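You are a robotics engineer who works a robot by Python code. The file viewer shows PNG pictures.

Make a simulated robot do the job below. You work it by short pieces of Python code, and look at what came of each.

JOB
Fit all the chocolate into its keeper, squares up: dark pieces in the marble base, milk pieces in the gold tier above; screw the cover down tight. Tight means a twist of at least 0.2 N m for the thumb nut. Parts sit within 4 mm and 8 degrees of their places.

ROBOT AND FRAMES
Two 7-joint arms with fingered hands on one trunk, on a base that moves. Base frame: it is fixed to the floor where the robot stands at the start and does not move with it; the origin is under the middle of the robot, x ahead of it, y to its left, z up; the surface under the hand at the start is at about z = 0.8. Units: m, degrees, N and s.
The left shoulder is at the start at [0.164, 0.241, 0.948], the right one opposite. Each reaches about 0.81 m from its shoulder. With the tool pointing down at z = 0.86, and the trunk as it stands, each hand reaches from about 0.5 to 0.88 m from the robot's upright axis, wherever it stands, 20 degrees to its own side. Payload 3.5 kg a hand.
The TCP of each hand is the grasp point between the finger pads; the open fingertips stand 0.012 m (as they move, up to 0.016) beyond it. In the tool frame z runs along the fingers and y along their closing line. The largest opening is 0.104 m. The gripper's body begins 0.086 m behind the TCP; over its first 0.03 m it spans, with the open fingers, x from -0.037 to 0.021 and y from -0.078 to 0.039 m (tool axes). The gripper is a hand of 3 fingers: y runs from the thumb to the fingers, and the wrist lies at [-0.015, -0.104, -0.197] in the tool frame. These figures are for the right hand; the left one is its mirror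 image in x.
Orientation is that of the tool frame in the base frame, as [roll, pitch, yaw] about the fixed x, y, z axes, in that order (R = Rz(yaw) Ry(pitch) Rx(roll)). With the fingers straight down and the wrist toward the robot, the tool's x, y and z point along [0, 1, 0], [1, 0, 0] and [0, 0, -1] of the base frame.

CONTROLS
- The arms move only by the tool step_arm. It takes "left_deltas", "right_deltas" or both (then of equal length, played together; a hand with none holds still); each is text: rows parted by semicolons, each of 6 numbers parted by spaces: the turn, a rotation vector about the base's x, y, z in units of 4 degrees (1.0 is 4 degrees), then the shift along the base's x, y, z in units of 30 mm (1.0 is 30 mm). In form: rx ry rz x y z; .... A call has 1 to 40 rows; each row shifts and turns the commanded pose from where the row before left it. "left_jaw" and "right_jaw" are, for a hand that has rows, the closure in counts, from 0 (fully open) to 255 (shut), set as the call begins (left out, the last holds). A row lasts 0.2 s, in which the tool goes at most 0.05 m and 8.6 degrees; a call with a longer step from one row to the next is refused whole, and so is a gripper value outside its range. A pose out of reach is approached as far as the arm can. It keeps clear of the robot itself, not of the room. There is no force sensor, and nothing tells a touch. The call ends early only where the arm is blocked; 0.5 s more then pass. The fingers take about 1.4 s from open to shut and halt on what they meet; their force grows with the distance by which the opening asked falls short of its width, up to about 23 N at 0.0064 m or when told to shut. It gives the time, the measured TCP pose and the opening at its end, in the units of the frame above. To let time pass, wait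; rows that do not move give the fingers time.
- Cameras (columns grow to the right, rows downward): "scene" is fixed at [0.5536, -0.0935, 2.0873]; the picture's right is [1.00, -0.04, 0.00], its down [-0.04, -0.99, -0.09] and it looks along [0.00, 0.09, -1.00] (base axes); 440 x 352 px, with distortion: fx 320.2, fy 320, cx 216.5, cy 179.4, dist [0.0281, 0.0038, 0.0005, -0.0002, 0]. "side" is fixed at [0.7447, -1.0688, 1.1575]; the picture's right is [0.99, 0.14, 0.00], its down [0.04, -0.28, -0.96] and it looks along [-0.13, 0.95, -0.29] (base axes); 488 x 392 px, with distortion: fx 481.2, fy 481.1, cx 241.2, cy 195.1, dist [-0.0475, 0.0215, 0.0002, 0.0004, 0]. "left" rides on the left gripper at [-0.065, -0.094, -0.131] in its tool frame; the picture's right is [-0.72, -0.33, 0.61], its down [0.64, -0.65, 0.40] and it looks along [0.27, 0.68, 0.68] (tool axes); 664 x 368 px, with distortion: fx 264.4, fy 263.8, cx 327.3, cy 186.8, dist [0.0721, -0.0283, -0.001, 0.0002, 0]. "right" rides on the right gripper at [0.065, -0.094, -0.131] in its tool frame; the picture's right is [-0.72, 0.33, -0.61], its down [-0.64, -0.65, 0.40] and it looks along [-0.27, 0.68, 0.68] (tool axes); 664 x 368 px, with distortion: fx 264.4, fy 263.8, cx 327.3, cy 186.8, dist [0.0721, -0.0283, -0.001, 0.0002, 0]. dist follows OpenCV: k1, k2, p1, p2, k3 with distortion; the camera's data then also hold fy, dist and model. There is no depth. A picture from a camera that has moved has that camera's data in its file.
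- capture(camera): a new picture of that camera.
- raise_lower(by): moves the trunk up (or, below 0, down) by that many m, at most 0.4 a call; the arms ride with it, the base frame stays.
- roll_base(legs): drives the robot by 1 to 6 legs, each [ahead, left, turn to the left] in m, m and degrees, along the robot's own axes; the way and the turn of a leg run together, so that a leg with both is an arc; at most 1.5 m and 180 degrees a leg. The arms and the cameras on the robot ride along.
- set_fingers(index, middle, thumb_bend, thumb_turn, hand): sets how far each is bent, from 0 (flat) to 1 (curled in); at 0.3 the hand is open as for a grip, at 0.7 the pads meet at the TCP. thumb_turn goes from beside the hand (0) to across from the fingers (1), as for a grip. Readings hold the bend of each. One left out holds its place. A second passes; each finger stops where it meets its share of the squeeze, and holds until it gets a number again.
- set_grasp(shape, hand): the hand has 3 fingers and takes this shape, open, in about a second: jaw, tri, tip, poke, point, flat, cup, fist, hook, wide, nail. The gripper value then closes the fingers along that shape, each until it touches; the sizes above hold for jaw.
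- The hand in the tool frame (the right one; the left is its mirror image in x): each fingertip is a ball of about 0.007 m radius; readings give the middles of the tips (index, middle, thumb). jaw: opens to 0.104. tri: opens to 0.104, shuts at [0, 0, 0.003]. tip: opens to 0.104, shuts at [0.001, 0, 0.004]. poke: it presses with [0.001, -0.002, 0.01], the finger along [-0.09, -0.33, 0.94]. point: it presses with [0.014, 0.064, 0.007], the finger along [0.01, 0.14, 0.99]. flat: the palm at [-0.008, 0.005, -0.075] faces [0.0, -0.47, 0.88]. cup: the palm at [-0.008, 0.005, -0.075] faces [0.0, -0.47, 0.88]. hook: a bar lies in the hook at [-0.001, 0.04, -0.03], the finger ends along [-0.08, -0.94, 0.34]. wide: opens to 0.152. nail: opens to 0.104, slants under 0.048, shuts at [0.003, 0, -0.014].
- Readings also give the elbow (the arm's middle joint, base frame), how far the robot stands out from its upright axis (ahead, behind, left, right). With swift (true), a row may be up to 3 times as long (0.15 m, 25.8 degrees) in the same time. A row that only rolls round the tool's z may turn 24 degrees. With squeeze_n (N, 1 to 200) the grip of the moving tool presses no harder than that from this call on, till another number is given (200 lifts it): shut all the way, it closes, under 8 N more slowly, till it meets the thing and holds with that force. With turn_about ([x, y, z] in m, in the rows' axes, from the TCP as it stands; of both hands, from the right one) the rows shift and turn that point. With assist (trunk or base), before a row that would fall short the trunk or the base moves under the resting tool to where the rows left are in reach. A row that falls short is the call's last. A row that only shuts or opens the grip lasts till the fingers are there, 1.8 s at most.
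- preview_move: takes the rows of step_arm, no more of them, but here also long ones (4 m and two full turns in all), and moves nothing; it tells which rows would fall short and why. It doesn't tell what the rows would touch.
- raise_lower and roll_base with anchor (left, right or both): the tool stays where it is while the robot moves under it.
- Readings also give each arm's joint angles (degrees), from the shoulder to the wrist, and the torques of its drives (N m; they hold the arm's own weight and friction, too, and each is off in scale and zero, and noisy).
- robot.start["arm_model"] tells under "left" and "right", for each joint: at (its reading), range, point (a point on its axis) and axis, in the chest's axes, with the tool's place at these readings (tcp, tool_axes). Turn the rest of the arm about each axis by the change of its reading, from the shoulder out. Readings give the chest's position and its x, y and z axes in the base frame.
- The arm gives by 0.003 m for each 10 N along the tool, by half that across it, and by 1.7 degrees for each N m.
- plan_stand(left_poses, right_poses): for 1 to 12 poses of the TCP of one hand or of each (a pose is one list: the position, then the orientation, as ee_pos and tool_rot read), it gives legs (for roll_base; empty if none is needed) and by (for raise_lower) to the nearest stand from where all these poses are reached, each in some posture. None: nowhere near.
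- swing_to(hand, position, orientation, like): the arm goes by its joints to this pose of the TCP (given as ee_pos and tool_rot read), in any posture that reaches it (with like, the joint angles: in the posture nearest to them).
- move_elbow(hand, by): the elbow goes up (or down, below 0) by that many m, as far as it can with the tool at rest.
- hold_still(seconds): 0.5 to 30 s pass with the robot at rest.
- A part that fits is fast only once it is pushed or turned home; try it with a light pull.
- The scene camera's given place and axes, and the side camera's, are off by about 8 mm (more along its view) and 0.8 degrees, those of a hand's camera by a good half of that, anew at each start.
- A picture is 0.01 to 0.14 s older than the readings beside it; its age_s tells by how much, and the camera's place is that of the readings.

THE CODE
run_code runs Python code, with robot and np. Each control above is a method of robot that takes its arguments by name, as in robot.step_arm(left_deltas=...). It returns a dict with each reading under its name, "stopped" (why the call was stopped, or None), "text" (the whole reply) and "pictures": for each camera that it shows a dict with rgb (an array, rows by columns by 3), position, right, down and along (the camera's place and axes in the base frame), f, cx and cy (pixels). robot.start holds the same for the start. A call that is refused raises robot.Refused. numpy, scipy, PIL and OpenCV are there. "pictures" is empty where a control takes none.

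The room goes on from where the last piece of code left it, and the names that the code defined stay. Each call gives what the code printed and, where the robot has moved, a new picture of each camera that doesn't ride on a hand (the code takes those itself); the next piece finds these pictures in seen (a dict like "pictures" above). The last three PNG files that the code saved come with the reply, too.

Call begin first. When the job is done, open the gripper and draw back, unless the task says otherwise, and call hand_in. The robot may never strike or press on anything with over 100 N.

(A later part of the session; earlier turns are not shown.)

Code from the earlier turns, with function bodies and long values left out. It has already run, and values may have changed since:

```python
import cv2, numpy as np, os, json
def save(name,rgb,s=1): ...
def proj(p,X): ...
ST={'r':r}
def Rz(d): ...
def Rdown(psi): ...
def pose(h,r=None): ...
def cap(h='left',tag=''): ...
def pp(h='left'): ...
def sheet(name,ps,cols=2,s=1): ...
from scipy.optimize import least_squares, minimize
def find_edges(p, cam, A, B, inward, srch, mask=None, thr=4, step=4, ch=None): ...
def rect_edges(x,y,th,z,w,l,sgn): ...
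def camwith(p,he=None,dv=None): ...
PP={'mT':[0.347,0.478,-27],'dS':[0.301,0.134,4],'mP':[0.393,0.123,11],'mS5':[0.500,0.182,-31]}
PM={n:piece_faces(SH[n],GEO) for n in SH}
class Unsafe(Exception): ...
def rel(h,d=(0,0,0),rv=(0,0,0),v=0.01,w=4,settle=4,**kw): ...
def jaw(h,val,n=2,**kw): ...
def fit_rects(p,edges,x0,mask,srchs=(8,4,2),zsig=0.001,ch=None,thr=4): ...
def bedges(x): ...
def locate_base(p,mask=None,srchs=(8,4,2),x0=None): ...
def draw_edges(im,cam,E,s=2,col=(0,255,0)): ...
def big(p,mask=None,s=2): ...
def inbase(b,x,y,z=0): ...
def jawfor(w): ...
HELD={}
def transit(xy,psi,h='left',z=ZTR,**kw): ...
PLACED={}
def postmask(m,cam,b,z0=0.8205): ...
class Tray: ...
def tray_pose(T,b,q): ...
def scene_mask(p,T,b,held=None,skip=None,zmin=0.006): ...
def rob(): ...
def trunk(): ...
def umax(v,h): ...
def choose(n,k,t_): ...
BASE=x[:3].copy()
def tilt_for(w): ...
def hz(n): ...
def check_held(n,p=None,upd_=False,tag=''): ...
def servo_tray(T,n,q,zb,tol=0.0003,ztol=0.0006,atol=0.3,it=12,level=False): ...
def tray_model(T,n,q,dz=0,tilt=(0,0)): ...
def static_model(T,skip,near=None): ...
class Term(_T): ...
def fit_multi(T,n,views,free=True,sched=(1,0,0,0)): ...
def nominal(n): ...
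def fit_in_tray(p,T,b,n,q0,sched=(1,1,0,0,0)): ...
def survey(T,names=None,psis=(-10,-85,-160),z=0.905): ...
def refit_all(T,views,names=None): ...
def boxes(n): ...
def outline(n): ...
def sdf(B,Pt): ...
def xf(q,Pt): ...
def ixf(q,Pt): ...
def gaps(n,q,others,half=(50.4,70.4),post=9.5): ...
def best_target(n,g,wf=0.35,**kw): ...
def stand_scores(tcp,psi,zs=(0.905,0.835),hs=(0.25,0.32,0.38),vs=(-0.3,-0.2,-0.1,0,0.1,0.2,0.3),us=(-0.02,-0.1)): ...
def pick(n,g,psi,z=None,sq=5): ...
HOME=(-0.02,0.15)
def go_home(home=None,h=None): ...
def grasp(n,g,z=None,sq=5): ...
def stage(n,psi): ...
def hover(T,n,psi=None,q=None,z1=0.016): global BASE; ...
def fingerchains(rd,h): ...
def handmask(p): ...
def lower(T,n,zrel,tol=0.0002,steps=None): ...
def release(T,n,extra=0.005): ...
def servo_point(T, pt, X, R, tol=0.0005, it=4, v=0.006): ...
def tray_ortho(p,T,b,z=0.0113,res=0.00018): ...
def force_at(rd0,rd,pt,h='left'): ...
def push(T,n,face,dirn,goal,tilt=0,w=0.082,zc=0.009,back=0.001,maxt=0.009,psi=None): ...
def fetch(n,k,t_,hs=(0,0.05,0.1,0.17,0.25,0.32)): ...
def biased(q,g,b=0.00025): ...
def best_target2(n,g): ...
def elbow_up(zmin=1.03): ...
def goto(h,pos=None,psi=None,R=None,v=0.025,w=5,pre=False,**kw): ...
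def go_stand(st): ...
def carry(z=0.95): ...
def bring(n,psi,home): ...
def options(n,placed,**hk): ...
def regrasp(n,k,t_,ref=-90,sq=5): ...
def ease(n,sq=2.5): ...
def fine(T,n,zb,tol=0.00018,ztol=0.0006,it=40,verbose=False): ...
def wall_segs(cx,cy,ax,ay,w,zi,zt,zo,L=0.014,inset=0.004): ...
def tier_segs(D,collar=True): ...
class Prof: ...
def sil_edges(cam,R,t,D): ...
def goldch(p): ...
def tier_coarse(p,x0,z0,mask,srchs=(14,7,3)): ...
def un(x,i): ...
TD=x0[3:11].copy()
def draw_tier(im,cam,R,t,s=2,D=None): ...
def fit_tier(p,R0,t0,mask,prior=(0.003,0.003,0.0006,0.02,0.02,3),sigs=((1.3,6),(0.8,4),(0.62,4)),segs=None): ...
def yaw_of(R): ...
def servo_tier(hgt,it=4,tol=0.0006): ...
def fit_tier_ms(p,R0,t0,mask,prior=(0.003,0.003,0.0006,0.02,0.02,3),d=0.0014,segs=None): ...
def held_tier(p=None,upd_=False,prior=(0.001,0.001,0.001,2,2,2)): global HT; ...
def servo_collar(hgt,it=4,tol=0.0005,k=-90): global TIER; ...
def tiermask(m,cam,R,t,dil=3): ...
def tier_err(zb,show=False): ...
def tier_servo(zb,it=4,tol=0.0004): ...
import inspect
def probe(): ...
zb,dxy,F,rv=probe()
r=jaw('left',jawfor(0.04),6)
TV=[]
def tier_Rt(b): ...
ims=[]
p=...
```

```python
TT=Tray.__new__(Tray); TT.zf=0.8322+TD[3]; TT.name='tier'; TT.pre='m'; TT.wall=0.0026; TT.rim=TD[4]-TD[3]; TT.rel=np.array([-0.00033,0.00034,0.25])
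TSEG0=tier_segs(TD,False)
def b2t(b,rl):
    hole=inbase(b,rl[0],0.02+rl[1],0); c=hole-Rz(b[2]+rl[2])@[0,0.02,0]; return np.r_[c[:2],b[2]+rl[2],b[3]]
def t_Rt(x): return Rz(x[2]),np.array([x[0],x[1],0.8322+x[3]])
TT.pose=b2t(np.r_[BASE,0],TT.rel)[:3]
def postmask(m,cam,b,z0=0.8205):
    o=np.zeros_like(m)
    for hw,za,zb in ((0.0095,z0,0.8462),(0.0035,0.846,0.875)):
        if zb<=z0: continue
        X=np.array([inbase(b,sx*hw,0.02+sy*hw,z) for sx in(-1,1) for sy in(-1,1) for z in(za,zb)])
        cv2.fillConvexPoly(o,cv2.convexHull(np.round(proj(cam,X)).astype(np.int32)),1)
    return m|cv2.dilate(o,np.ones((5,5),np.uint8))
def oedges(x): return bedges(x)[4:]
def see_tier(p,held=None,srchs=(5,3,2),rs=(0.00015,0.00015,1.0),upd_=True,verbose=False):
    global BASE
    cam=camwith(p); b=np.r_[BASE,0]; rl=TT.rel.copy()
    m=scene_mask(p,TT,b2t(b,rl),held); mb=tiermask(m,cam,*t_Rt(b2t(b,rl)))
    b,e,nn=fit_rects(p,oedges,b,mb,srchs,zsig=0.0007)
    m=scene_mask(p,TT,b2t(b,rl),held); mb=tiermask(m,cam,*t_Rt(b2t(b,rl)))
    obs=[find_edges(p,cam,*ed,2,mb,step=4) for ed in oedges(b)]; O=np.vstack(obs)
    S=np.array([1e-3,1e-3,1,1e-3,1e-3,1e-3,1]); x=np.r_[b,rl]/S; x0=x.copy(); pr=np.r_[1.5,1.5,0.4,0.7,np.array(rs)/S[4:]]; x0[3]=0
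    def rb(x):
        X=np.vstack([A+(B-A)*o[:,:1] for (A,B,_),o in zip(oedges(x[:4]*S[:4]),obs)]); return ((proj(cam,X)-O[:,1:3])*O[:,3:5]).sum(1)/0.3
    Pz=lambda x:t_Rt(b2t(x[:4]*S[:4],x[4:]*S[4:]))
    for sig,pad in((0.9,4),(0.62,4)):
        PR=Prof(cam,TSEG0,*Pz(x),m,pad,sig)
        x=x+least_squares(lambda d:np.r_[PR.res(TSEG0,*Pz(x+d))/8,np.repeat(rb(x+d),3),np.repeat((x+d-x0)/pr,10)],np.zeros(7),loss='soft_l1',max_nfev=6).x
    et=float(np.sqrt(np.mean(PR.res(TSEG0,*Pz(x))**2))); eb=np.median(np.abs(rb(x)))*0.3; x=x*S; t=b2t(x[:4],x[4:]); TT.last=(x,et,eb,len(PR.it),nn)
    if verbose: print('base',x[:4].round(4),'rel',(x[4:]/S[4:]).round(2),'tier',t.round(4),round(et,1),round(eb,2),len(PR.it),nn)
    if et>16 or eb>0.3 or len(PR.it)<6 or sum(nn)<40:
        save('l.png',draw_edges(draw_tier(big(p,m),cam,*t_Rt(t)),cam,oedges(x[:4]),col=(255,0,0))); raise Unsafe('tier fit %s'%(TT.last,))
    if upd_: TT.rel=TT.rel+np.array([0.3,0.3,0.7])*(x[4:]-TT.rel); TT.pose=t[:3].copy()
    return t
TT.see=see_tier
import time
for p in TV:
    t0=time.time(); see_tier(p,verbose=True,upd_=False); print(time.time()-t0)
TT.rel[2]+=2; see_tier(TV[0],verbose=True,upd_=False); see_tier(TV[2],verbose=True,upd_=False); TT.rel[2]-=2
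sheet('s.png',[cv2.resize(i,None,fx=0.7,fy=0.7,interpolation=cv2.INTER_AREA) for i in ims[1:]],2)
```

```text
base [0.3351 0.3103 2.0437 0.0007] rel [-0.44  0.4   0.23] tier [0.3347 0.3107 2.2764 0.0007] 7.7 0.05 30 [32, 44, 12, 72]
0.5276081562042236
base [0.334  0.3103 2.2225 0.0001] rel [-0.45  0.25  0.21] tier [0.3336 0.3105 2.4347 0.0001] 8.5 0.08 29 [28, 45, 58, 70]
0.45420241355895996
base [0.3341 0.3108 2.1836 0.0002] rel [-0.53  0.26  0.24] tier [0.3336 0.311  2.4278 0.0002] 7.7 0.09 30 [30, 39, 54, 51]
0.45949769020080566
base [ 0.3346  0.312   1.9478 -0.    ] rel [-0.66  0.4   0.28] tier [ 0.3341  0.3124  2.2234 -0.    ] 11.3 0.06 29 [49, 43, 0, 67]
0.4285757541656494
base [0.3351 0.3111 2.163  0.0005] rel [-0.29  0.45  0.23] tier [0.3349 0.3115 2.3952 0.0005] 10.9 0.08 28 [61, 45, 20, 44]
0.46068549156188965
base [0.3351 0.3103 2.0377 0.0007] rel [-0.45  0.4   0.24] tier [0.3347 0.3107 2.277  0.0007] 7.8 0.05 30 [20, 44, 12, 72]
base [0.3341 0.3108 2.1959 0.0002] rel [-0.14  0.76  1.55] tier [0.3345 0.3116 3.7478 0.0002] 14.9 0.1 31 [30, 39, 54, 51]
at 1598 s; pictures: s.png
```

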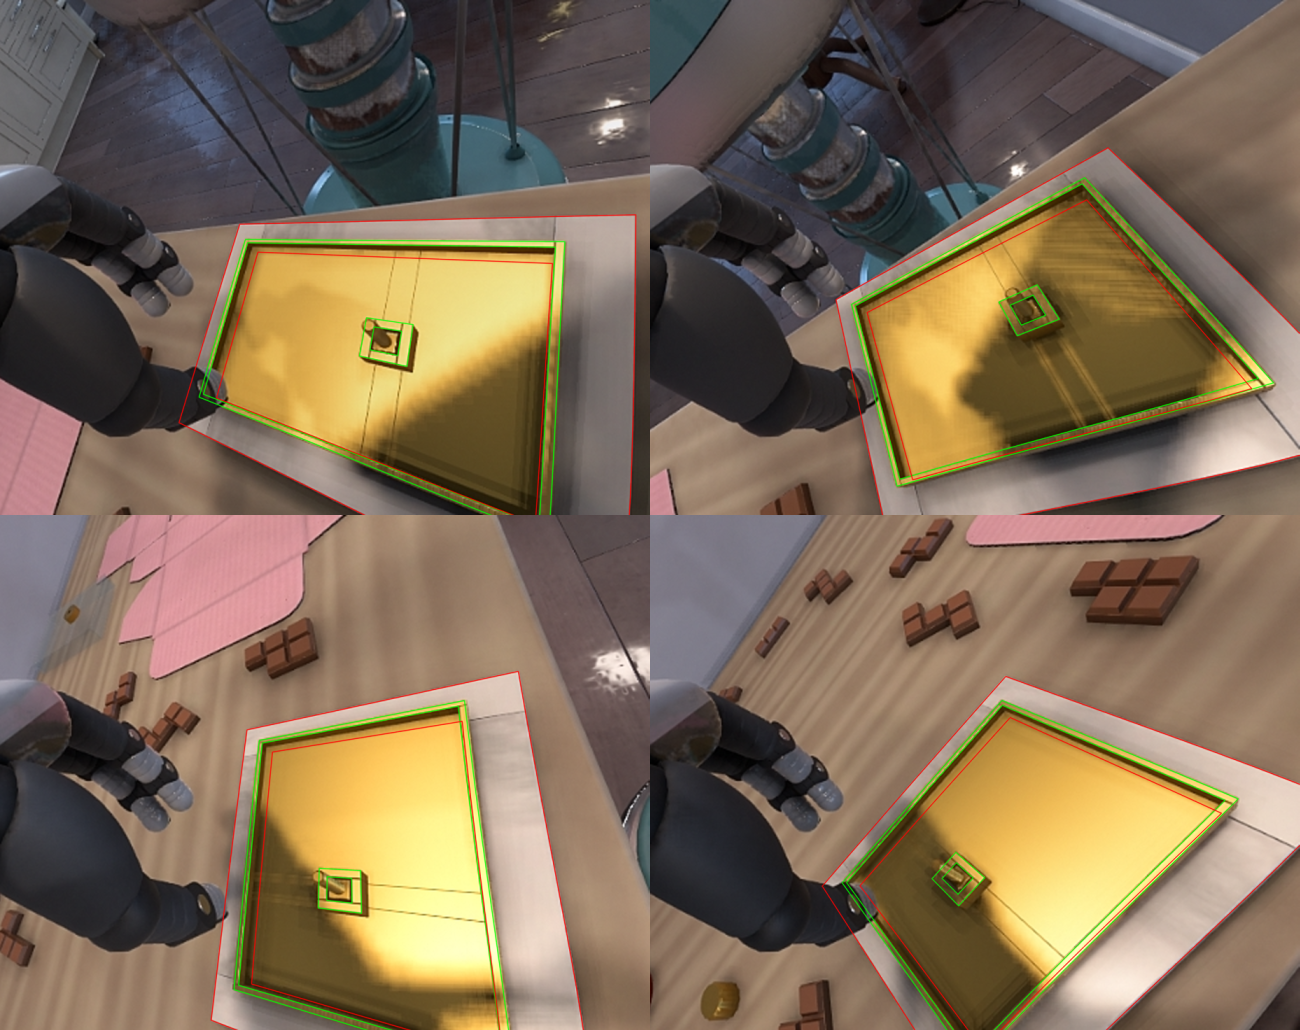

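```python
_see0=see_tier
def see_tier2(p,held=None,srchs=(5,3,2),ms=False,**kw):
    r0=TT.rel.copy(); best=None
    for dy in (0,1.2,-1.2,2.4,-2.4,4,-4):
        TT.rel=r0+[0,0,dy]
        try:
            t=_see0(p,held,srchs,upd_=False,**kw); c=(TT.last[1],t,TT.last)
            if best is None or c[0]<best[0]-0.3: best=c
        except Unsafe as e: err=e
        if not ms and best and best[0]<12.5: break
    TT.rel=r0
    if best is None: raise err
    TT.last=best[2]; x=TT.last[0]; TT.rel=r0+np.array([0.3,0.3,0.7 if abs(x[6]-r0[2])<0.5 else 1])*(x[4:]-r0); TT.pose=best[1][:3].copy(); return best[1]
TT.see=see_tier2; TT.rel=np.array([-0.00047,0.00035,0.24])
order=['mZ','mI','mS5','mP','mS','mZ5','mT','mJ']
for i,n in enumerate(order): options(n,order[:i],wall=2.5,post=41,rim=6.7)
print({n:np.round(PP[n],3) for n in order})
g,a=fetch('mZ',3,60); print(g)
```

```text
mZ [(3, 60, 39, 0.3, -10, -0.5), (1, -80, 39, 0.3, -10, 6.0), (2, -80, 39, 0.3, 0, 38.2), (0, 80, 39, 0.3, 0, 39.8), (0, 84, 39, 4.3, 4, 39.7), (2, -76, 39, 4.3, 4, 40.3), (0, 85, 39, 4.5, 5, 39.7), (2, -75, 39, 4.5, 5, 40.4), (0, 86, 39, 3.5, 6, 39.5)]
mI [(0, 0, 59, 0.3, 0, 5.3), (1, -60, 19, 20.3, 0, 4.6), (3, 60, 19, 20.3, 0, 5.3), (1, -62, 19, 18.3, -2, 4.6), (1, -58, 19, 18.3, 2, 4.6), (3, 58, 19, 18.3, -2, 5.3), (3, 62, 19, 18.3, 2, 5.3), (1, -64, 19, 16.3, -4, 4.6), (1, -56, 19, 16.3, 4, 4.6)]
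mS5 [(1, -20, 59, 0.3, 0, -0.5), (3, 20, 59, 0.3, 0, -0.5), (1, -24, 59, 4.3, -4, -0.5), (3, 16, 59, 4.3, -4, -0.5), (1, -25, 59, 4.5, -5, -0.5), (3, 15, 59, 4.5, -5, -0.5), (1, -26, 59, 3.5, -6, -0.5), (3, 14, 59, 3.5, -6, -0.5)]
mP [(0, 36, 39, 13.5, 0, 5.3), (2, -36, 39, 4.3, 0, 4.6), (0, 35, 39, 14.5, -1, 5.3), (0, 37, 39, 12.5, 1, 5.3), (2, -35, 39, 5.3, 1, 4.6), (0, 34, 39, 14.3, -2, 5.3), (0, 38, 39, 11.5, 2, 5.3), (2, -34, 39, 6.3, 2, 4.6), (0, 33, 39, 13.3, -3, 5.3)]
mS [(1, -20, 39, 0.3, 0, 4.6), (3, 20, 39, 0.3, 0, 5.3), (1, -24, 39, 4.3, -4, 4.6), (3, 16, 39, 4.3, -4, 5.3), (1, -25, 39, 4.5, -5, 4.6), (3, 15, 39, 4.5, -5, 5.3), (1, -26, 39, 3.5, -6, 4.6), (3, 14, 39, 3.5, -6, 5.3), (0, 20, 39, 0.3, 10, 10.5)]
mZ5 [(0, 40, 59, 0.3, 0, 10.5), (2, -40, 59, 0.3, 0, 10.1), (2, -36, 59, 4.3, 4, 10.1), (2, -35, 59, 4.5, 5, 10.1), (2, -34, 59, 3.5, 6, 10.1), (0, 44, 59, 4.3, 4, 10.8), (0, 45, 59, 4.5, 5, 10.8), (0, 46, 59, 3.5, 6, 10.8)]
mT [(0, 120, 59, 0.3, 5, 5.3), (1, -60, 39, 9.5, 0, 10.1), (1, -61, 39, 8.5, -1, 10.1), (1, -59, 39, 8.5, 1, 10.1), (1, -62, 39, 7.5, -2, 10.1), (1, -58, 39, 7.5, 2, 10.1), (1, -63, 39, 6.5, -3, 10.1), (1, -57, 39, 6.5, 3, 10.1), (1, -64, 39, 5.5, -4, 10.1)]
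mJ [(1, -5, 59, 4.5, 0, 10.1), (1, -6, 59, 3.5, -1, 10.1), (1, -4, 59, 4.3, 1, 10.1), (2, -101, 19, 4.0, 4, 10.1), (1, 0, 59, 0.3, 5, 10.1), (2, -100, 19, 5.0, 5, 10.1), (3, 0, 59, 0.3, -5, 10.5), (2, -99, 19, 6.0, 6, 10.1), (2, -98, 19, 7.0, 7, 10.1)]
{'mZ': array([ 0.618,  0.101, 12.   ]), 'mI': array([ 0.774,  0.263, 97.   ]), 'mS5': array([  0.492,   0.186, -35.137]), 'mP': array([ 0.389,  0.124, 12.501]), 'mS': array([ 0.755,  0.377, 37.   ]), 'mZ5': array([  0.717,   0.198, -18.   ]), 'mT': array([  0.345,   0.472, -27.77 ]), 'mJ': array([ 0.652,  0.416, -5.   ])}
mZ -78 (np.float64(25.335961418380872), 0.02, np.float64(-0.021), 0.17, array([ 83.,  18., -74.,  59.,  98., -64., -55.]), 34)
stand [ 0.0184 -0.0206] 7.8
trunk 0.17 left z 0.9318 elbow [0.2452, 0.4611, 1.0088]
elbow 1.0088 -> [0.2346, 0.4905, 1.1175]
1611.5 [0.6146, 0.1112, 0.9016] [179.9, -0.1, 11.9] [93.1, 19.5, -78.1, 61.3, 106.0, -68.4, -49.7] 0.0529
look [0.6079 0.1081 9.1908 0.8006] 5.4 vs guess [-9.4  6.4] -2.8
elbow [0.3602, 0.3448, 1.0856]
{'k': 3, 't': np.float64(60.0), 'w': np.float64(39.0), 'm': np.float64(0.29999999999999716), 'off': np.float64(-10.0), 'c': array([ 0., 10.]), 'tgt': (0, array([3, 3])), 'kt': 3}
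at 1612 s; pictures: scene, side, l.png
```

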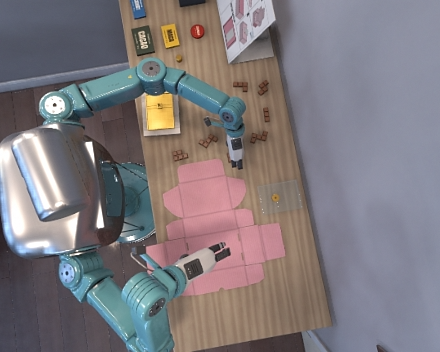

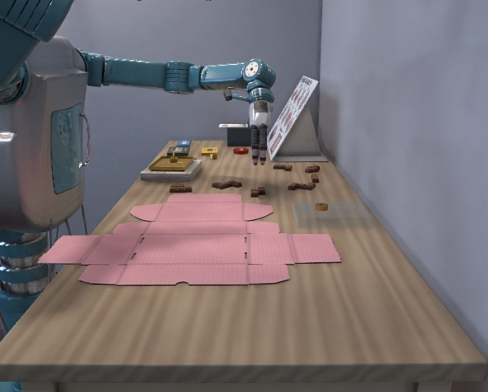

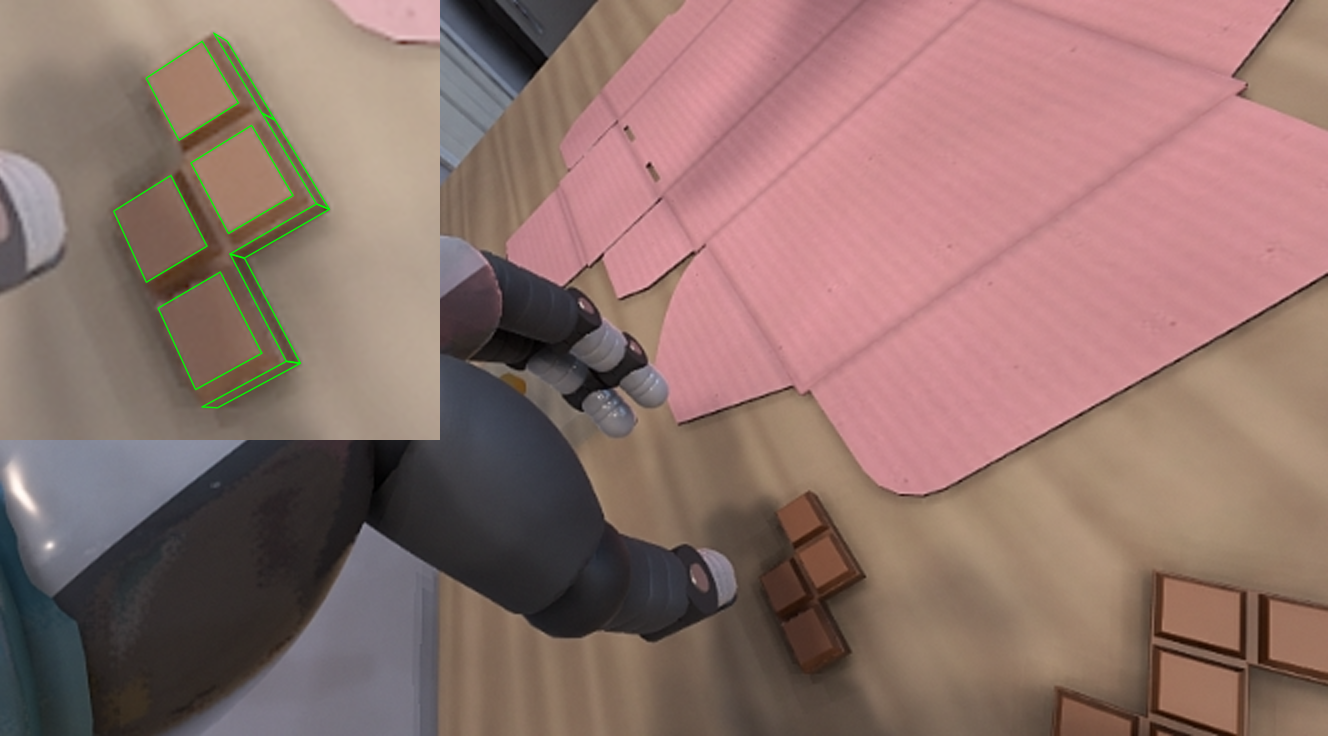

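```python
n='mZ'; pick(n,g,a); bring(n,-88,HOME); pp()
```

```text
seen 6.2 moved [ 0.8 -0.5]
servo 1 [-0.4 -0.2  1.2] [-0.2  0.  -0. ] 4.8
servo 1 [-0.1 -0.5 -0.4] [-0.1  0.  -0.1] 4.7
free height 11.06 TP z 0.8121 dtorque [-2.24  0.23 -1.97 -0.42 -0.45 -0.11  0.  ]
closed [ 10.12 -11.31  10.93] 5.1
in hand lifted [0.07 0.03 1.01] [-0.2 -1.7 -0.4] 5.4 0.0355
refit [0.08 0.21 0.54] [ 0.2 -1.   0.5] 6.0 centre [ 10.04 -11.07  12.47] tilt [2.7 0. ]
trunk 0.32 left z 1.1002 elbow [0.2219, 0.455, 1.2075]
stand [-0.0198  0.1453] 8.0
in hand staged [ 0.18 -0.12 -0.27] [-0.9  0.7  0.4] 4.0 0.035
refit [ 0.24 -0.12 -0.21] [-0.7  0.9  0.2] 4.2 centre [ 10.36 -11.13  12.26] tilt [1.8 0.7]
1647.3 [0.48, 0.2713, 0.8482] [-179.9, 0.1, 2.0] [61.7, 9.0, -63.5, 40.2, 91.3, -67.1, -79.9] 0.035
at 1647 s; pictures: scene, side, a.png
```

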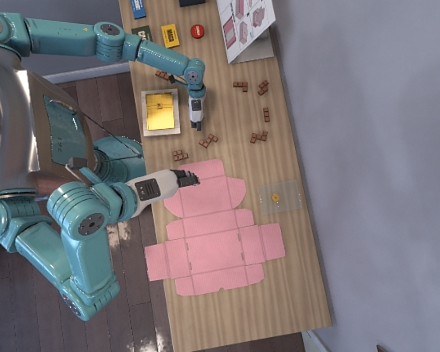

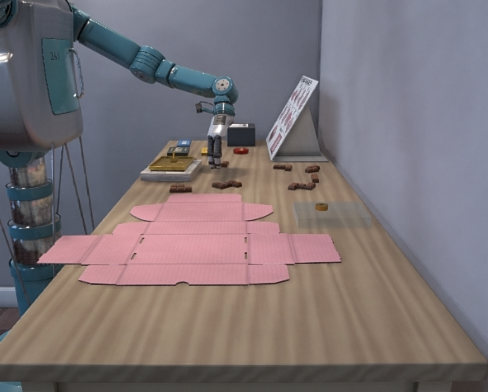

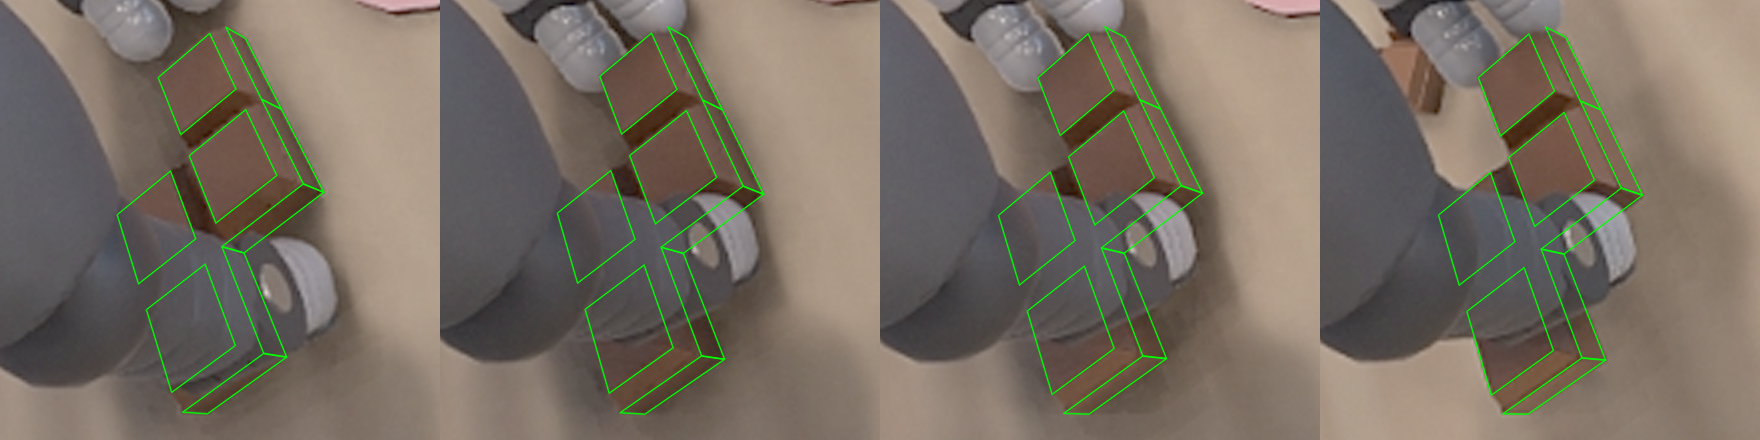

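```python
q=biased(best_target2(n,g),g,0.0003); hover(TT,n,q=q); print(TT.last)
```

```text
target offset [-0.02 -0.02  0.19] {'wall': 0.79, 'post': 0.95}
tray [ 0.3343  0.3114  2.2357 -0.0005]
tray servo z=40.0 1 [-0.68 -0.94  1.55] 0.36 tilt [1.7 0.7]
in hand  [ 0.01 -0.08  0.04] [-0.3  0.4 -0. ] 6.1 0.035
in hand  [ 0.13 -0.04  0.03] [-0.6  0.5  0.1] 6.1 0.035
tray servo z=16.0 3 [-0.33 -0.37 -0.25] -0.04 tilt [0.8 0.3]
in hand  [0.02 0.12 0.18] [-0.4 -0.6  0.7] 6.7 0.0348
(array([ 0.3342,  0.3119,  1.9829, -0.0006, -0.0004, -0.0004,  3.7915]), 12.466258619632127, np.float64(0.09821230350458565), 23, [5, 7, 24, 78])
at 1656 s; pictures: scene, side, t.png
```

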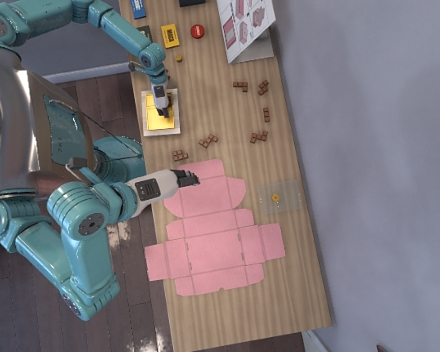

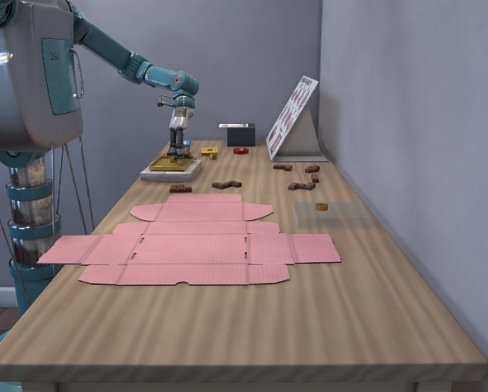

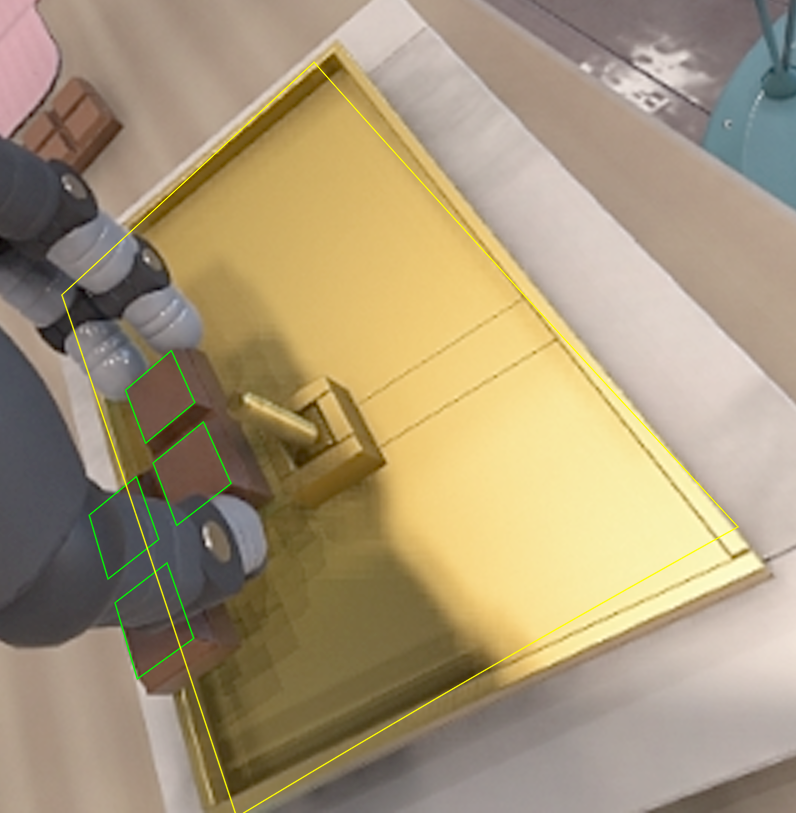

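```python
R00=np.array([-0.00047,0.00035,0.24])
p=cap(); TT.rel=R00.copy(); t=_see0(p,n,verbose=True,upd_=False)
def edge_score(p,t,m):
    # fraction of profile variance explained, on a window about this hypothesis
    cam=camwith(p); PR=Prof(cam,TSEG0,*t_Rt(t),m,4,0.62); r=PR.res(TSEG0,*t_Rt(t)); k=0; sc=[]
    for (i,use,o,nn,ss,v,w) in PR.it:
        rr=r[k:k+v.size]; k+=v.size; A=np.c_[np.ones_like(ss),ss]; r0=(v-A@np.linalg.lstsq(A,v,rcond=None)[0])*w
        sc.append(np.log(((r0**2).mean()+9)/((rr**2).mean()+9)))
    return float(np.mean(sc)),len(sc)
for pv_,hn in ((p,n),(TV[0],None),(TV[2],None),(TV[3],None)):
    TT.rel=R00.copy(); t=_see0(pv_,hn,upd_=False); x=TT.last[0]; m=scene_mask(pv_,TT,t,hn)
    print([round(edge_score(pv_,b2t(x[:4],x[4:]+[0,0,dy]),m)[0],2) for dy in np.arange(-4,4.1,0.5)])
TT.rel=R00.copy(); t=_see0(p,n,upd_=False); save('l.png',draw_tier(big(p,s=3),camwith(p),*t_Rt(t),s=3)[250:,650:1700]) if 's' in inspect.signature(draw_tier).parameters else save('l.png',draw_tier(big(p),camwith(p),*t_Rt(t)))
```

```text
base [ 0.3343  0.3119  1.9837 -0.0004] rel [-0.54 -0.24  0.19] tier [ 0.3338  0.3117  2.171  -0.0004] 12.9 0.09 22 [3, 10, 24, 78]
[1.18, 1.16, 1.04, 1.0, 1.0, 1.09, 1.26, 1.6, 1.8, 1.48, 1.25, 1.27, 1.3, 1.25, 1.31, 1.34, 1.27]
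[1.23, 1.29, 1.29, 1.28, 1.35, 1.45, 1.56, 2.0, 2.89, 2.14, 1.66, 1.51, 1.4, 1.33, 1.26, 1.21, 1.13]
[1.31, 1.26, 1.25, 1.29, 1.43, 1.68, 2.1, 2.75, 3.04, 2.56, 1.95, 1.67, 1.61, 1.54, 1.47, 1.45, 1.39]
[1.31, 1.3, 1.33, 1.41, 1.5, 1.51, 1.6, 1.95, 2.29, 2.05, 1.64, 1.35, 1.21, 1.1, 1.06, 1.08, 1.07]
at 1656 s; pictures: l.png
```

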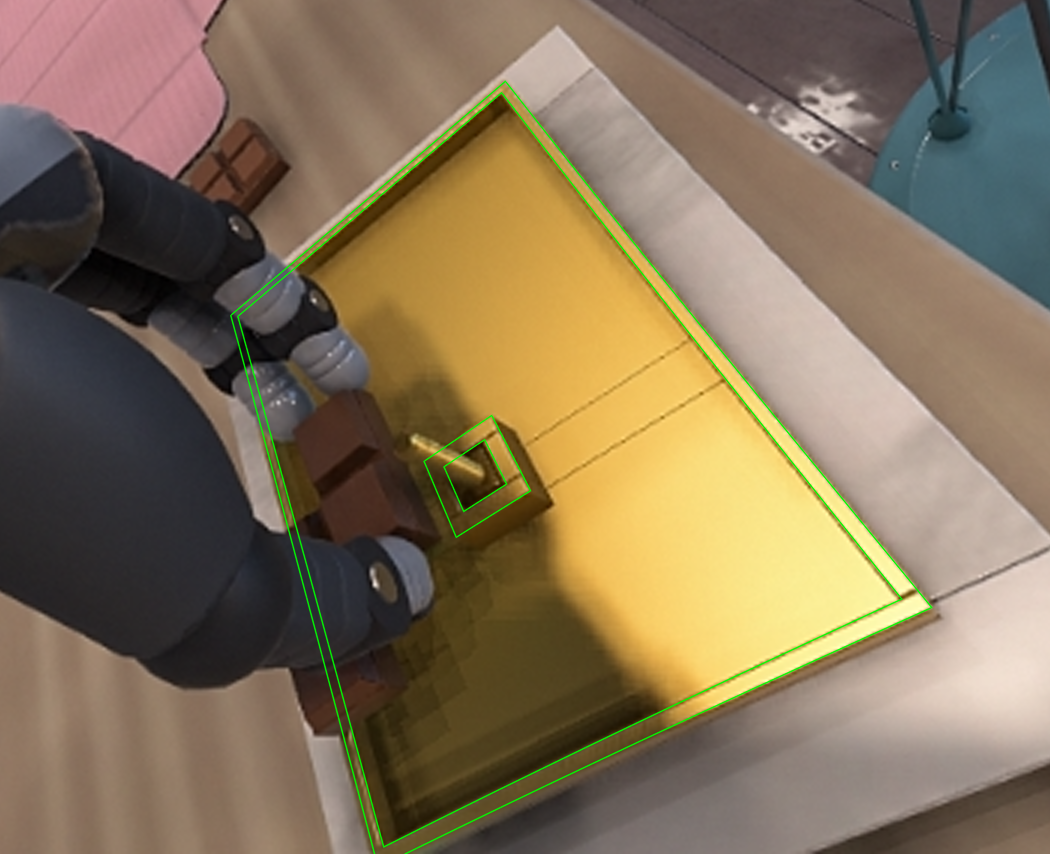

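```python
def see_tier3(p,held=None,srchs=(5,3,2),ms=False,verbose=False,**kw):
    r0=TT.rel.copy(); t=_see0(p,held,srchs,upd_=False,**kw); x=TT.last[0]; m=scene_mask(p,TT,t,held); s0=edge_score(p,t,m)[0]
    if ms or s0<1.6:
        dys=np.arange(-5,5.1,0.5); sc=[edge_score(p,b2t(x[:4],np.r_[r0[:2],r0[2]+dy]),m)[0] for dy in dys]; j=int(np.argmax(sc))
        if sc[j]>s0+0.05 and abs(r0[2]+dys[j]-x[6])>0.4:
            print('tier yaw scan',round(s0,2),'->',round(sc[j],2),dys[j]); TT.rel=r0+[0,0,dys[j]]; t=_see0(p,held,srchs,upd_=False,**kw); x=TT.last[0]; s0=edge_score(p,t,m)[0]
    TT.score=s0; TT.rel=r0+np.array([0.2,0.2,0.7 if abs(x[6]-r0[2])<0.5 else 1])*(x[4:]-r0); TT.pose=t[:3].copy()
    if verbose: print('tier',t.round(4),'rel',(x[4:]*[1e3,1e3,1]).round(2),'score',round(s0,2),round(TT.last[1],1),TT.last[3:])
    return t
import inspect as _i
src=_i.getsource(_see0).replace('et>16','et>22').replace('def see_tier(','def _see0('); exec(src)
TT.see=see_tier3; TT.rel=R00.copy()
def tray_view(p,T,b,held=None,q=None,s=4):
    cam=camwith(p); im=big(p,s=s); im=(255*(im/255.)**0.75).astype(np.uint8)
    def dr(M,R,t,col):
        V=M['V']@R.T+t; uv=(proj(cam,V)+.5)*s-.5
        for i in np.where(M['cl']>=9)[0]: cv2.polylines(im,[np.round(uv[i]*16).astype(np.int32)],True,col,1,cv2.LINE_AA,4)
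    for n,qq in PLACED.items():
        if n[0]==T.pre: dr(PM[n],*tray_pose(T,b,qq),(0,255,255))
    if held: dr(PM[held],cam['TR']@HELD[held][0],cam['TP']+cam['TR']@HELD[held][1],(0,255,0))
    E=rect_edges(b[0],b[1],b[2],T.zf+b[3]+T.rim,0.101,0.141,1); draw_edges(im,cam,E,s,(0,60,255))
    uv=proj(cam,np.array([e[0] for e in E]))*s; a=np.maximum(uv.min(0)-60,0).astype(int); c=(uv.max(0)+60).astype(int)
    return im[a[1]:c[1],a[0]:c[0]]
p,b=servo_tray(TT,n,q,0.016,tol=0.0005,ztol=0.001,it=5,level=True); check_held(n,p); TT.see(p,n,verbose=True); save('t.png',tray_view(p,TT,b,n,s=3))
```

```text
tray servo z=16.0 2 [0.28 0.56 0.51] -0.26 tilt [0.8 0.3]
in hand  [0.04 0.1  0.16] [-0.3 -0.4  0.4] 7.2 0.0348
tier [ 0.3341  0.3111  2.3004 -0.0004] rel [-0.6  -0.48  0.19] score 1.73 12.8 (23, [2, 9, 26, 77])
at 1658 s; pictures: scene, side, t.png
```

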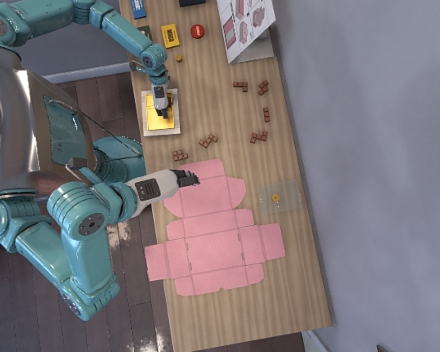

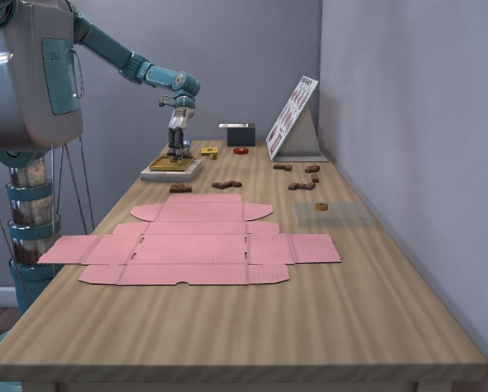

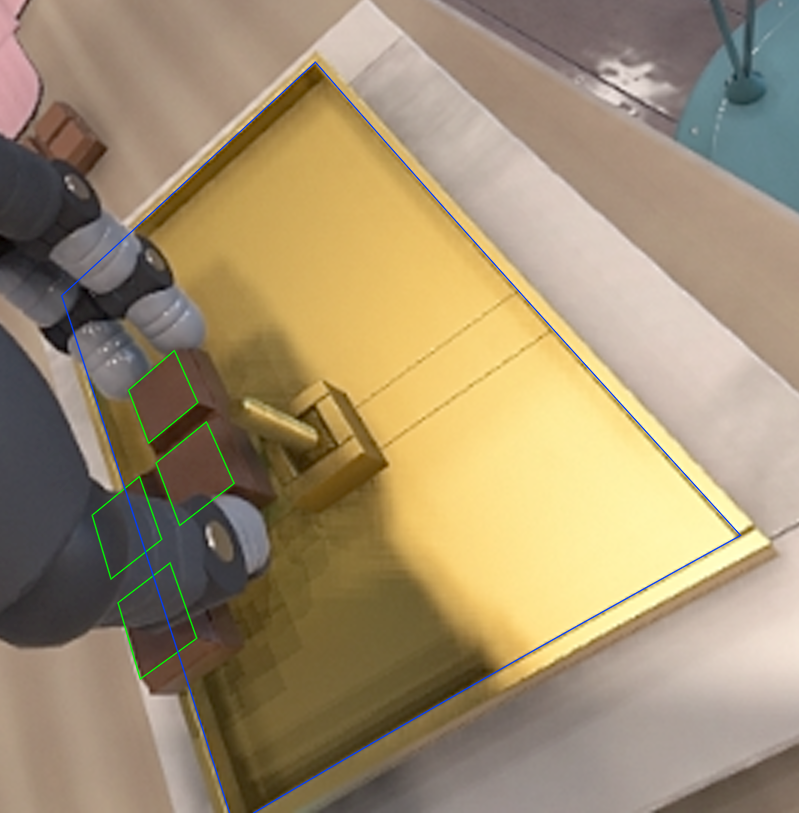

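```python
rd0=cap()['rd']; servo_tray(TT,n,q,0.0125,tol=0.0004,ztol=0.001,it=5); servo_tray(TT,n,q,0.007,tol=0.0004,ztol=0.001,it=5)
p,b=fine(TT,n,0.0012,tol=0.00025); check_held(n,p); print('F',force_at(rd0,p['rd'],np.zeros(3)).round(1),TT.rel,TT.score); v1=tray_view(p,TT,b,n,s=3)
release(TT,n,0.005); sheet('t.png',[cv2.resize(v,(700,700)) for v in (v1,ST['tv2'])],2)
```

```text
tray servo z=12.5 2 [ 0.16 -0.17 -0.37] 0.2 tilt [0.8 0.3]
tray servo z=7.0 2 [-0.02 -0.2   0.04] -0.22 tilt [0.7 0.3]
fine 15 [-0.1   0.08  0.45  0.12]
in hand  [ 0.11 -0.11 -0.06] [ 1.2 -0.3 -0.5] 16.5 0.0345
F [-0.4  0.3 -2. ] [-0.0006 -0.0002  0.2419] 1.9755828461597724
released [ 0.59 -0.16 -0.04] 4.8
at 1676 s; pictures: scene, side, t.png
```

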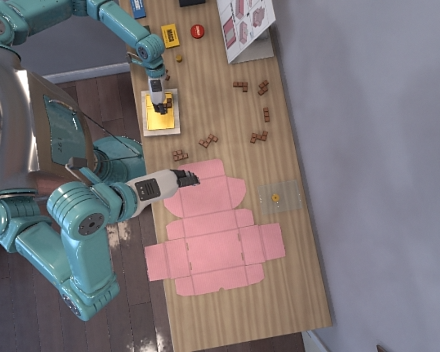

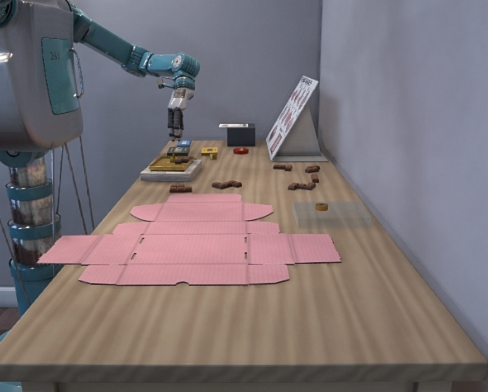

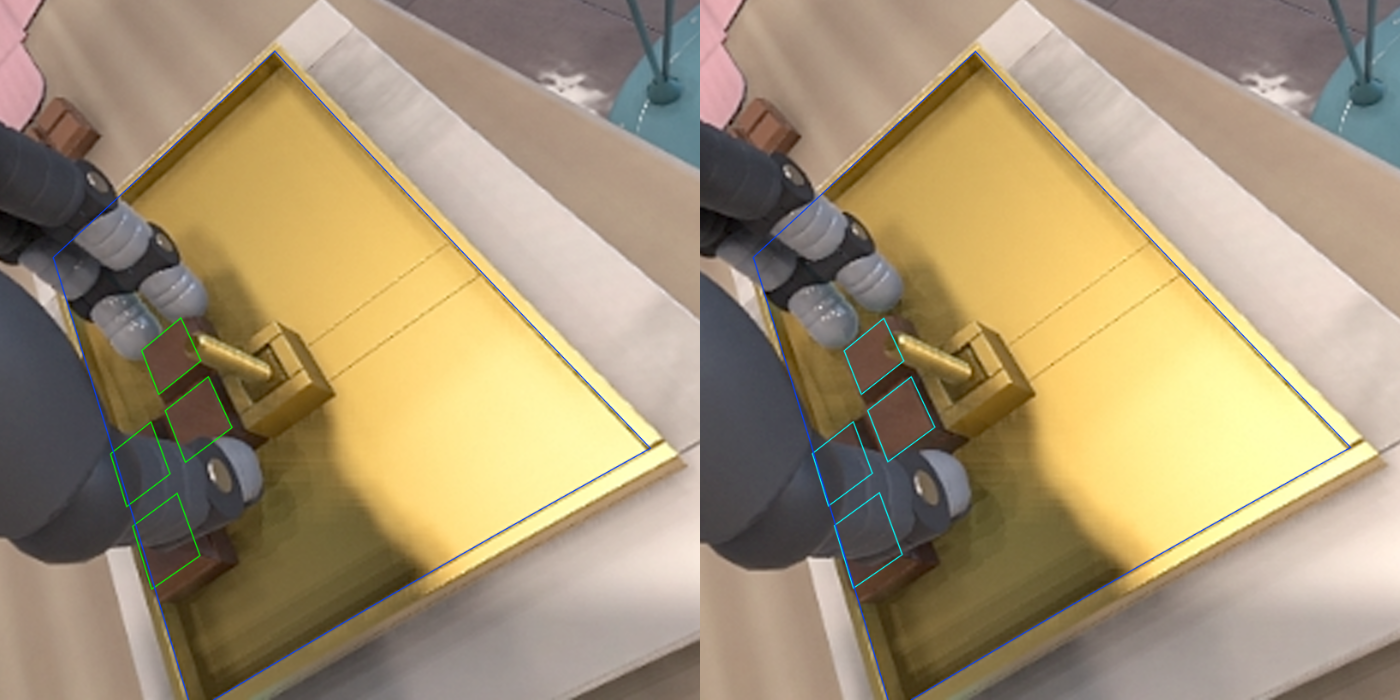

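```python
survey(TT,psis=(-10,-85,-160)); print([TT.see(p,verbose=True) is None for p,b in ST['views']])
```

```text
mZ xy,deg [ 0.01 -0.44 -0.24] z 0.45 tilt [-0.3 -0.4] 7.7
tier [0.3337 0.3112 2.3604 0.0003] rel [-0.71  0.14  0.28] score 2.98 7.3 (30, [31, 31, 51, 54])
tier [0.3344 0.3108 2.3187 0.0001] rel [-0.46  0.35  0.28] score 2.75 8.0 (30, [17, 44, 3, 71])
tier [0.333  0.3125 2.3392 0.0001] rel [-0.03  0.42  0.34] score 2.55 10.3 (28, [61, 15, 18, 38])
[False, False, False]
at 1688 s; pictures: scene, side, s.png
```

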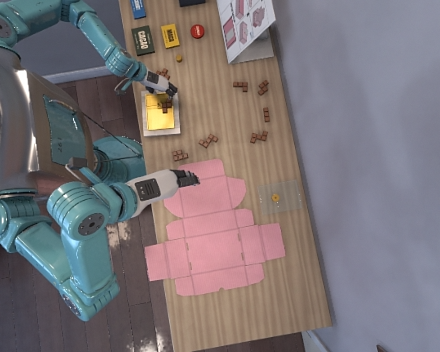

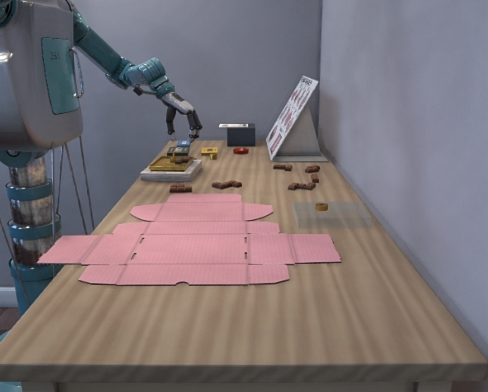

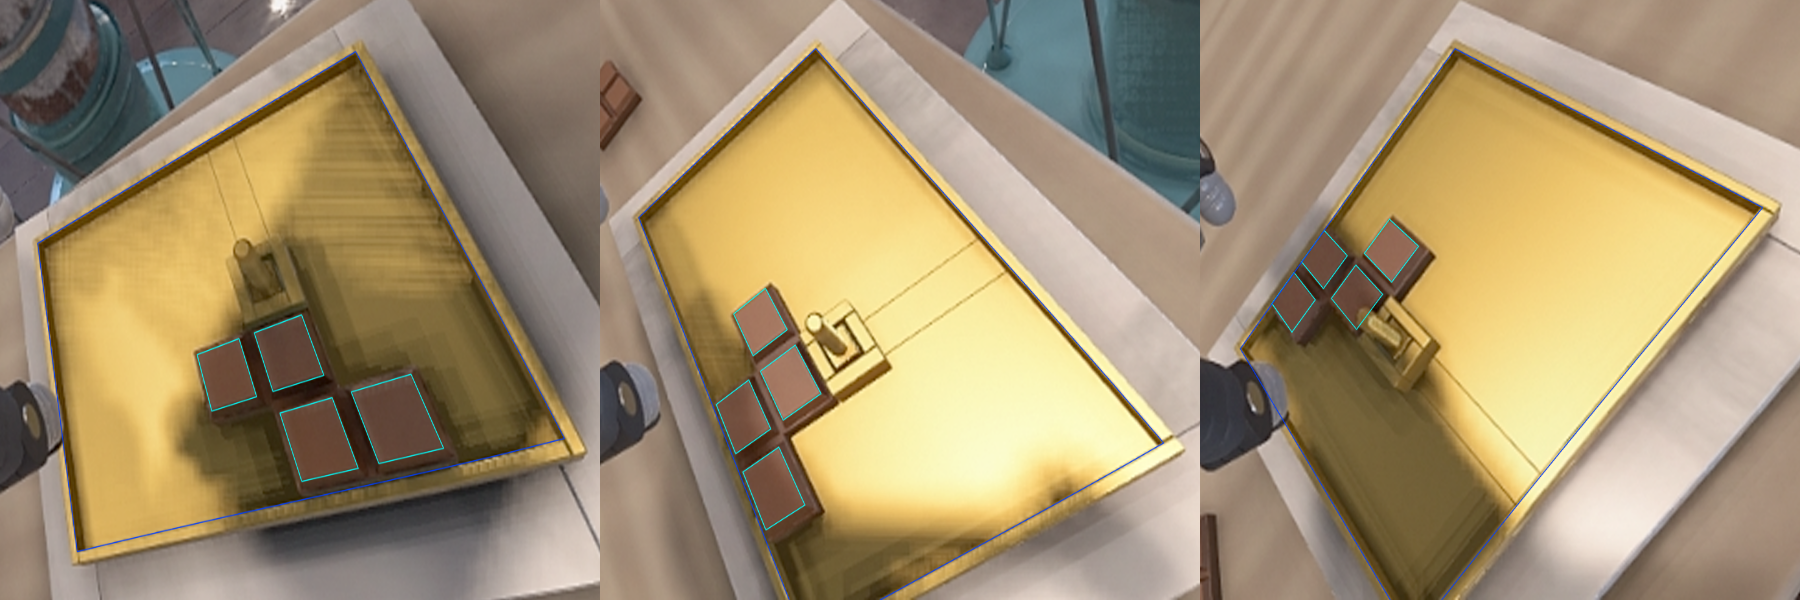

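```python
TT.zf+=0.0004; TT.rim-=0.0004
for m in ('mI','mS','mZ5','mJ'): PP[m]=[PP[m][0]-0.009,PP[m][1]+0.006,PP[m][2]]
n='mI'; print(choose(n,3,60)); print(choose(n,0,0))
```

```text
mI ({'k': 3, 't': np.float64(60.0), 'w': np.float64(19.0), 'm': np.float64(20.299999999999997), 'off': np.float64(0.0), 'c': array([20.,  0.]), 'tgt': (0, array([2, 0])), 'kt': 3}, np.float64(7.0), (np.float64(23.956648996099535), 0.02, np.float64(-0.014), 0.1, array([ 96.,  21., -73.,  52.,  55., -61.,  32.]), 26))
({'k': 3, 't': np.float64(60.0), 'w': np.float64(19.0), 'm': np.float64(20.299999999999997), 'off': np.float64(0.0), 'c': array([20.,  0.]), 'tgt': (0, array([2, 0])), 'kt': 3}, np.float64(7.0), (np.float64(23.956648996099535), 0.02, np.float64(-0.014), 0.1, array([ 96.,  21., -73.,  52.,  55., -61.,  32.]), 26))
mI None
None
at 1688 s; pictures: none, as the robot has not moved
```

```python
g,a=fetch(n,3,60)
```

```text
mI 7 (np.float64(23.956648996099535), 0.02, np.float64(-0.014), 0.1, array([ 96.,  21., -73.,  52.,  55., -61.,  32.]), 26)
stand [ 0.0197 -0.0105] 8.1
trunk 0.17 left z 0.9305 elbow [0.2394, 0.4574, 0.9913]
elbow 0.9913 -> [0.2336, 0.5028, 1.1093]
trunk 0.1 left z 0.9309 elbow [0.268, 0.491, 0.9981]
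elbow 0.9981 -> [0.2539, 0.5101, 1.0346]
slower (True, np.float64(13.53259277177785), np.float64(33.815550710749605), array([105.,  16., -71.,  44.,  60., -68.,  26.]))
1708.1 [0.7635, 0.2895, 0.9047] [-179.9, 0.0, 97.0] [104.3, 16.2, -69.4, 44.0, 58.6, -68.8, 25.7] 0.0353
look [ 0.7634  0.2683 93.7417  0.8006] 4.2 vs guess [-1.  -0.8] -3.3
elbow [0.3883, 0.3488, 1.05]
at 1708 s; pictures: scene, side, l.png
```

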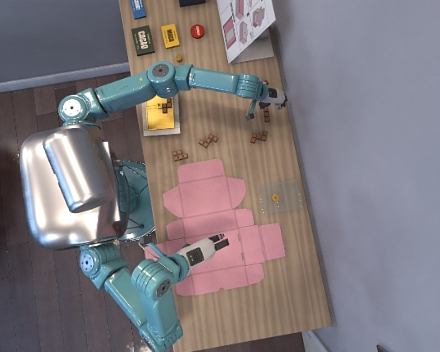

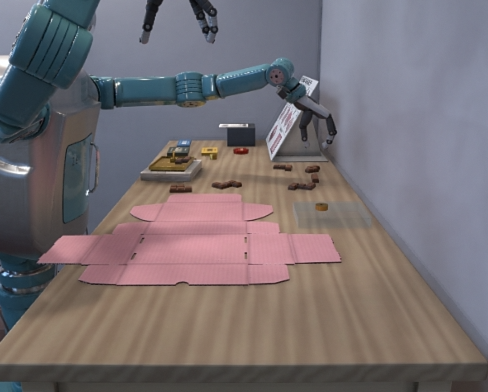

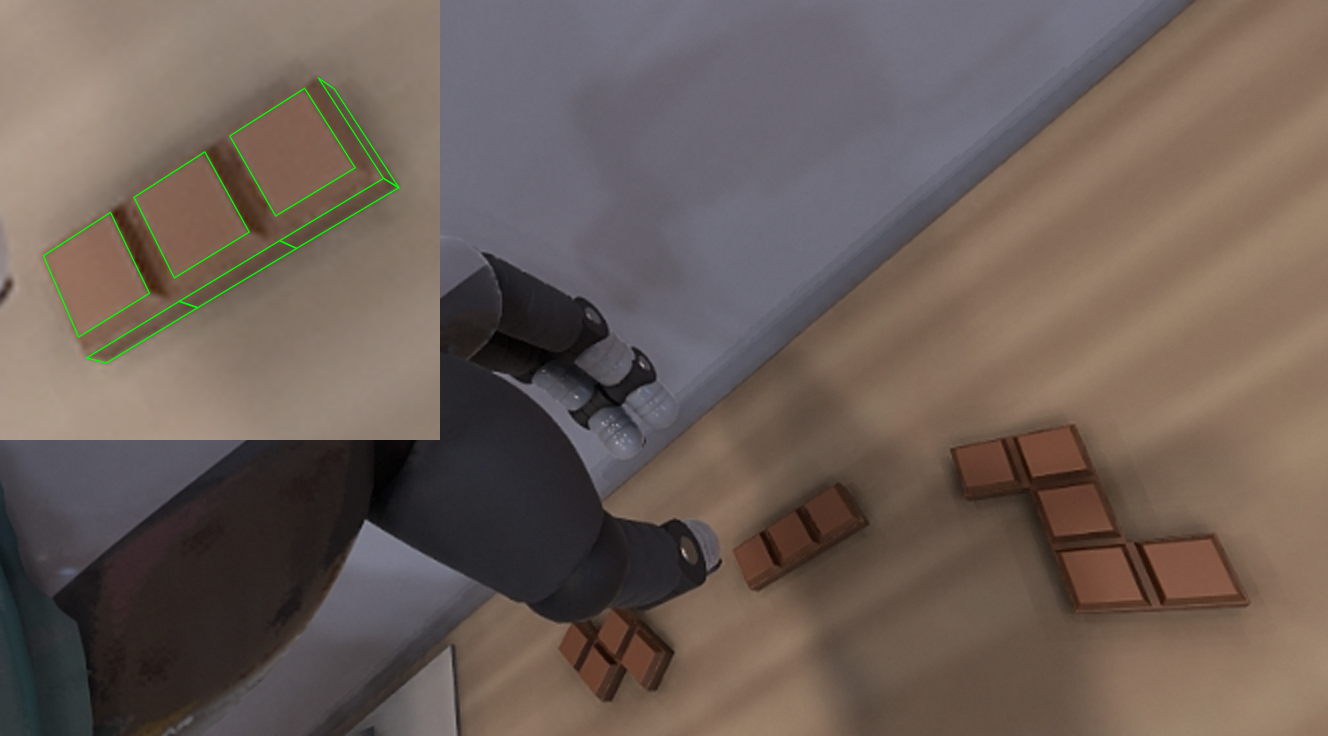

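```python
pick(n,g,a); print(ST['r']['left_elbow']); bring(n,-88,HOME); pp()
```

```text
seen 3.7 moved [-0.   0.1]
servo 1 [ 0.4  0.4 -0.2] [-0.1 -0.2 -0.1] 3.8
servo 3 [ 0.5 -0.6 -0.2] [ 0.1 -0.1 -0.1] 3.8
free height 11.78 TP z 0.8134 dtorque [-2.35  0.03 -1.12 -0.07  0.17 -0.3  -0.01]
free height 10.34 TP z 0.8125 dtorque [-3.18  0.06 -1.59 -0.24  0.05 -0.24 -0.04]
closed [-0.44 -1.23 10.99] 3.8
in hand lifted [-0.   -0.    0.23] [0.3 0.5 0.2] 3.8 0.015
refit [-0.14  0.03 -0.03] [ 0.6 -0.3 -0.3] 4.6 centre [-0.58 -1.28 11.19] tilt [-0.1 -0.8]
[0.3838, 0.3534, 1.0222]
slower (True, np.float64(13.197577958096701), np.float64(32.67056546693851), array([ 97.,  50., -60., 104.,  71., -82.,  30.]))
goto err left [-0.0032  0.0041  0.0012] 0.4
trunk 0.32 left z 1.1688 elbow [0.2595, 0.4272, 1.2263]
stand [-0.0229  0.1456] 8.3
in hand staged [ 0.2  -0.09 -0.4 ] [ 0.1 -2.2  1.5] 4.7 0.0163
refit [ 0.31 -0.18 -0.13] [ 0.3 -2.4  1.1] 4.9 centre [-0.48 -1.49 11.06] tilt [ 2.3 -1.1]
1748.2 [0.4804, 0.2684, 0.8461] [-179.8, 0.3, 1.9] [61.1, 4.8, -56.6, 34.0, 85.4, -69.6, -83.3] 0.0163
at 1748 s; pictures: scene, side, a.png
```

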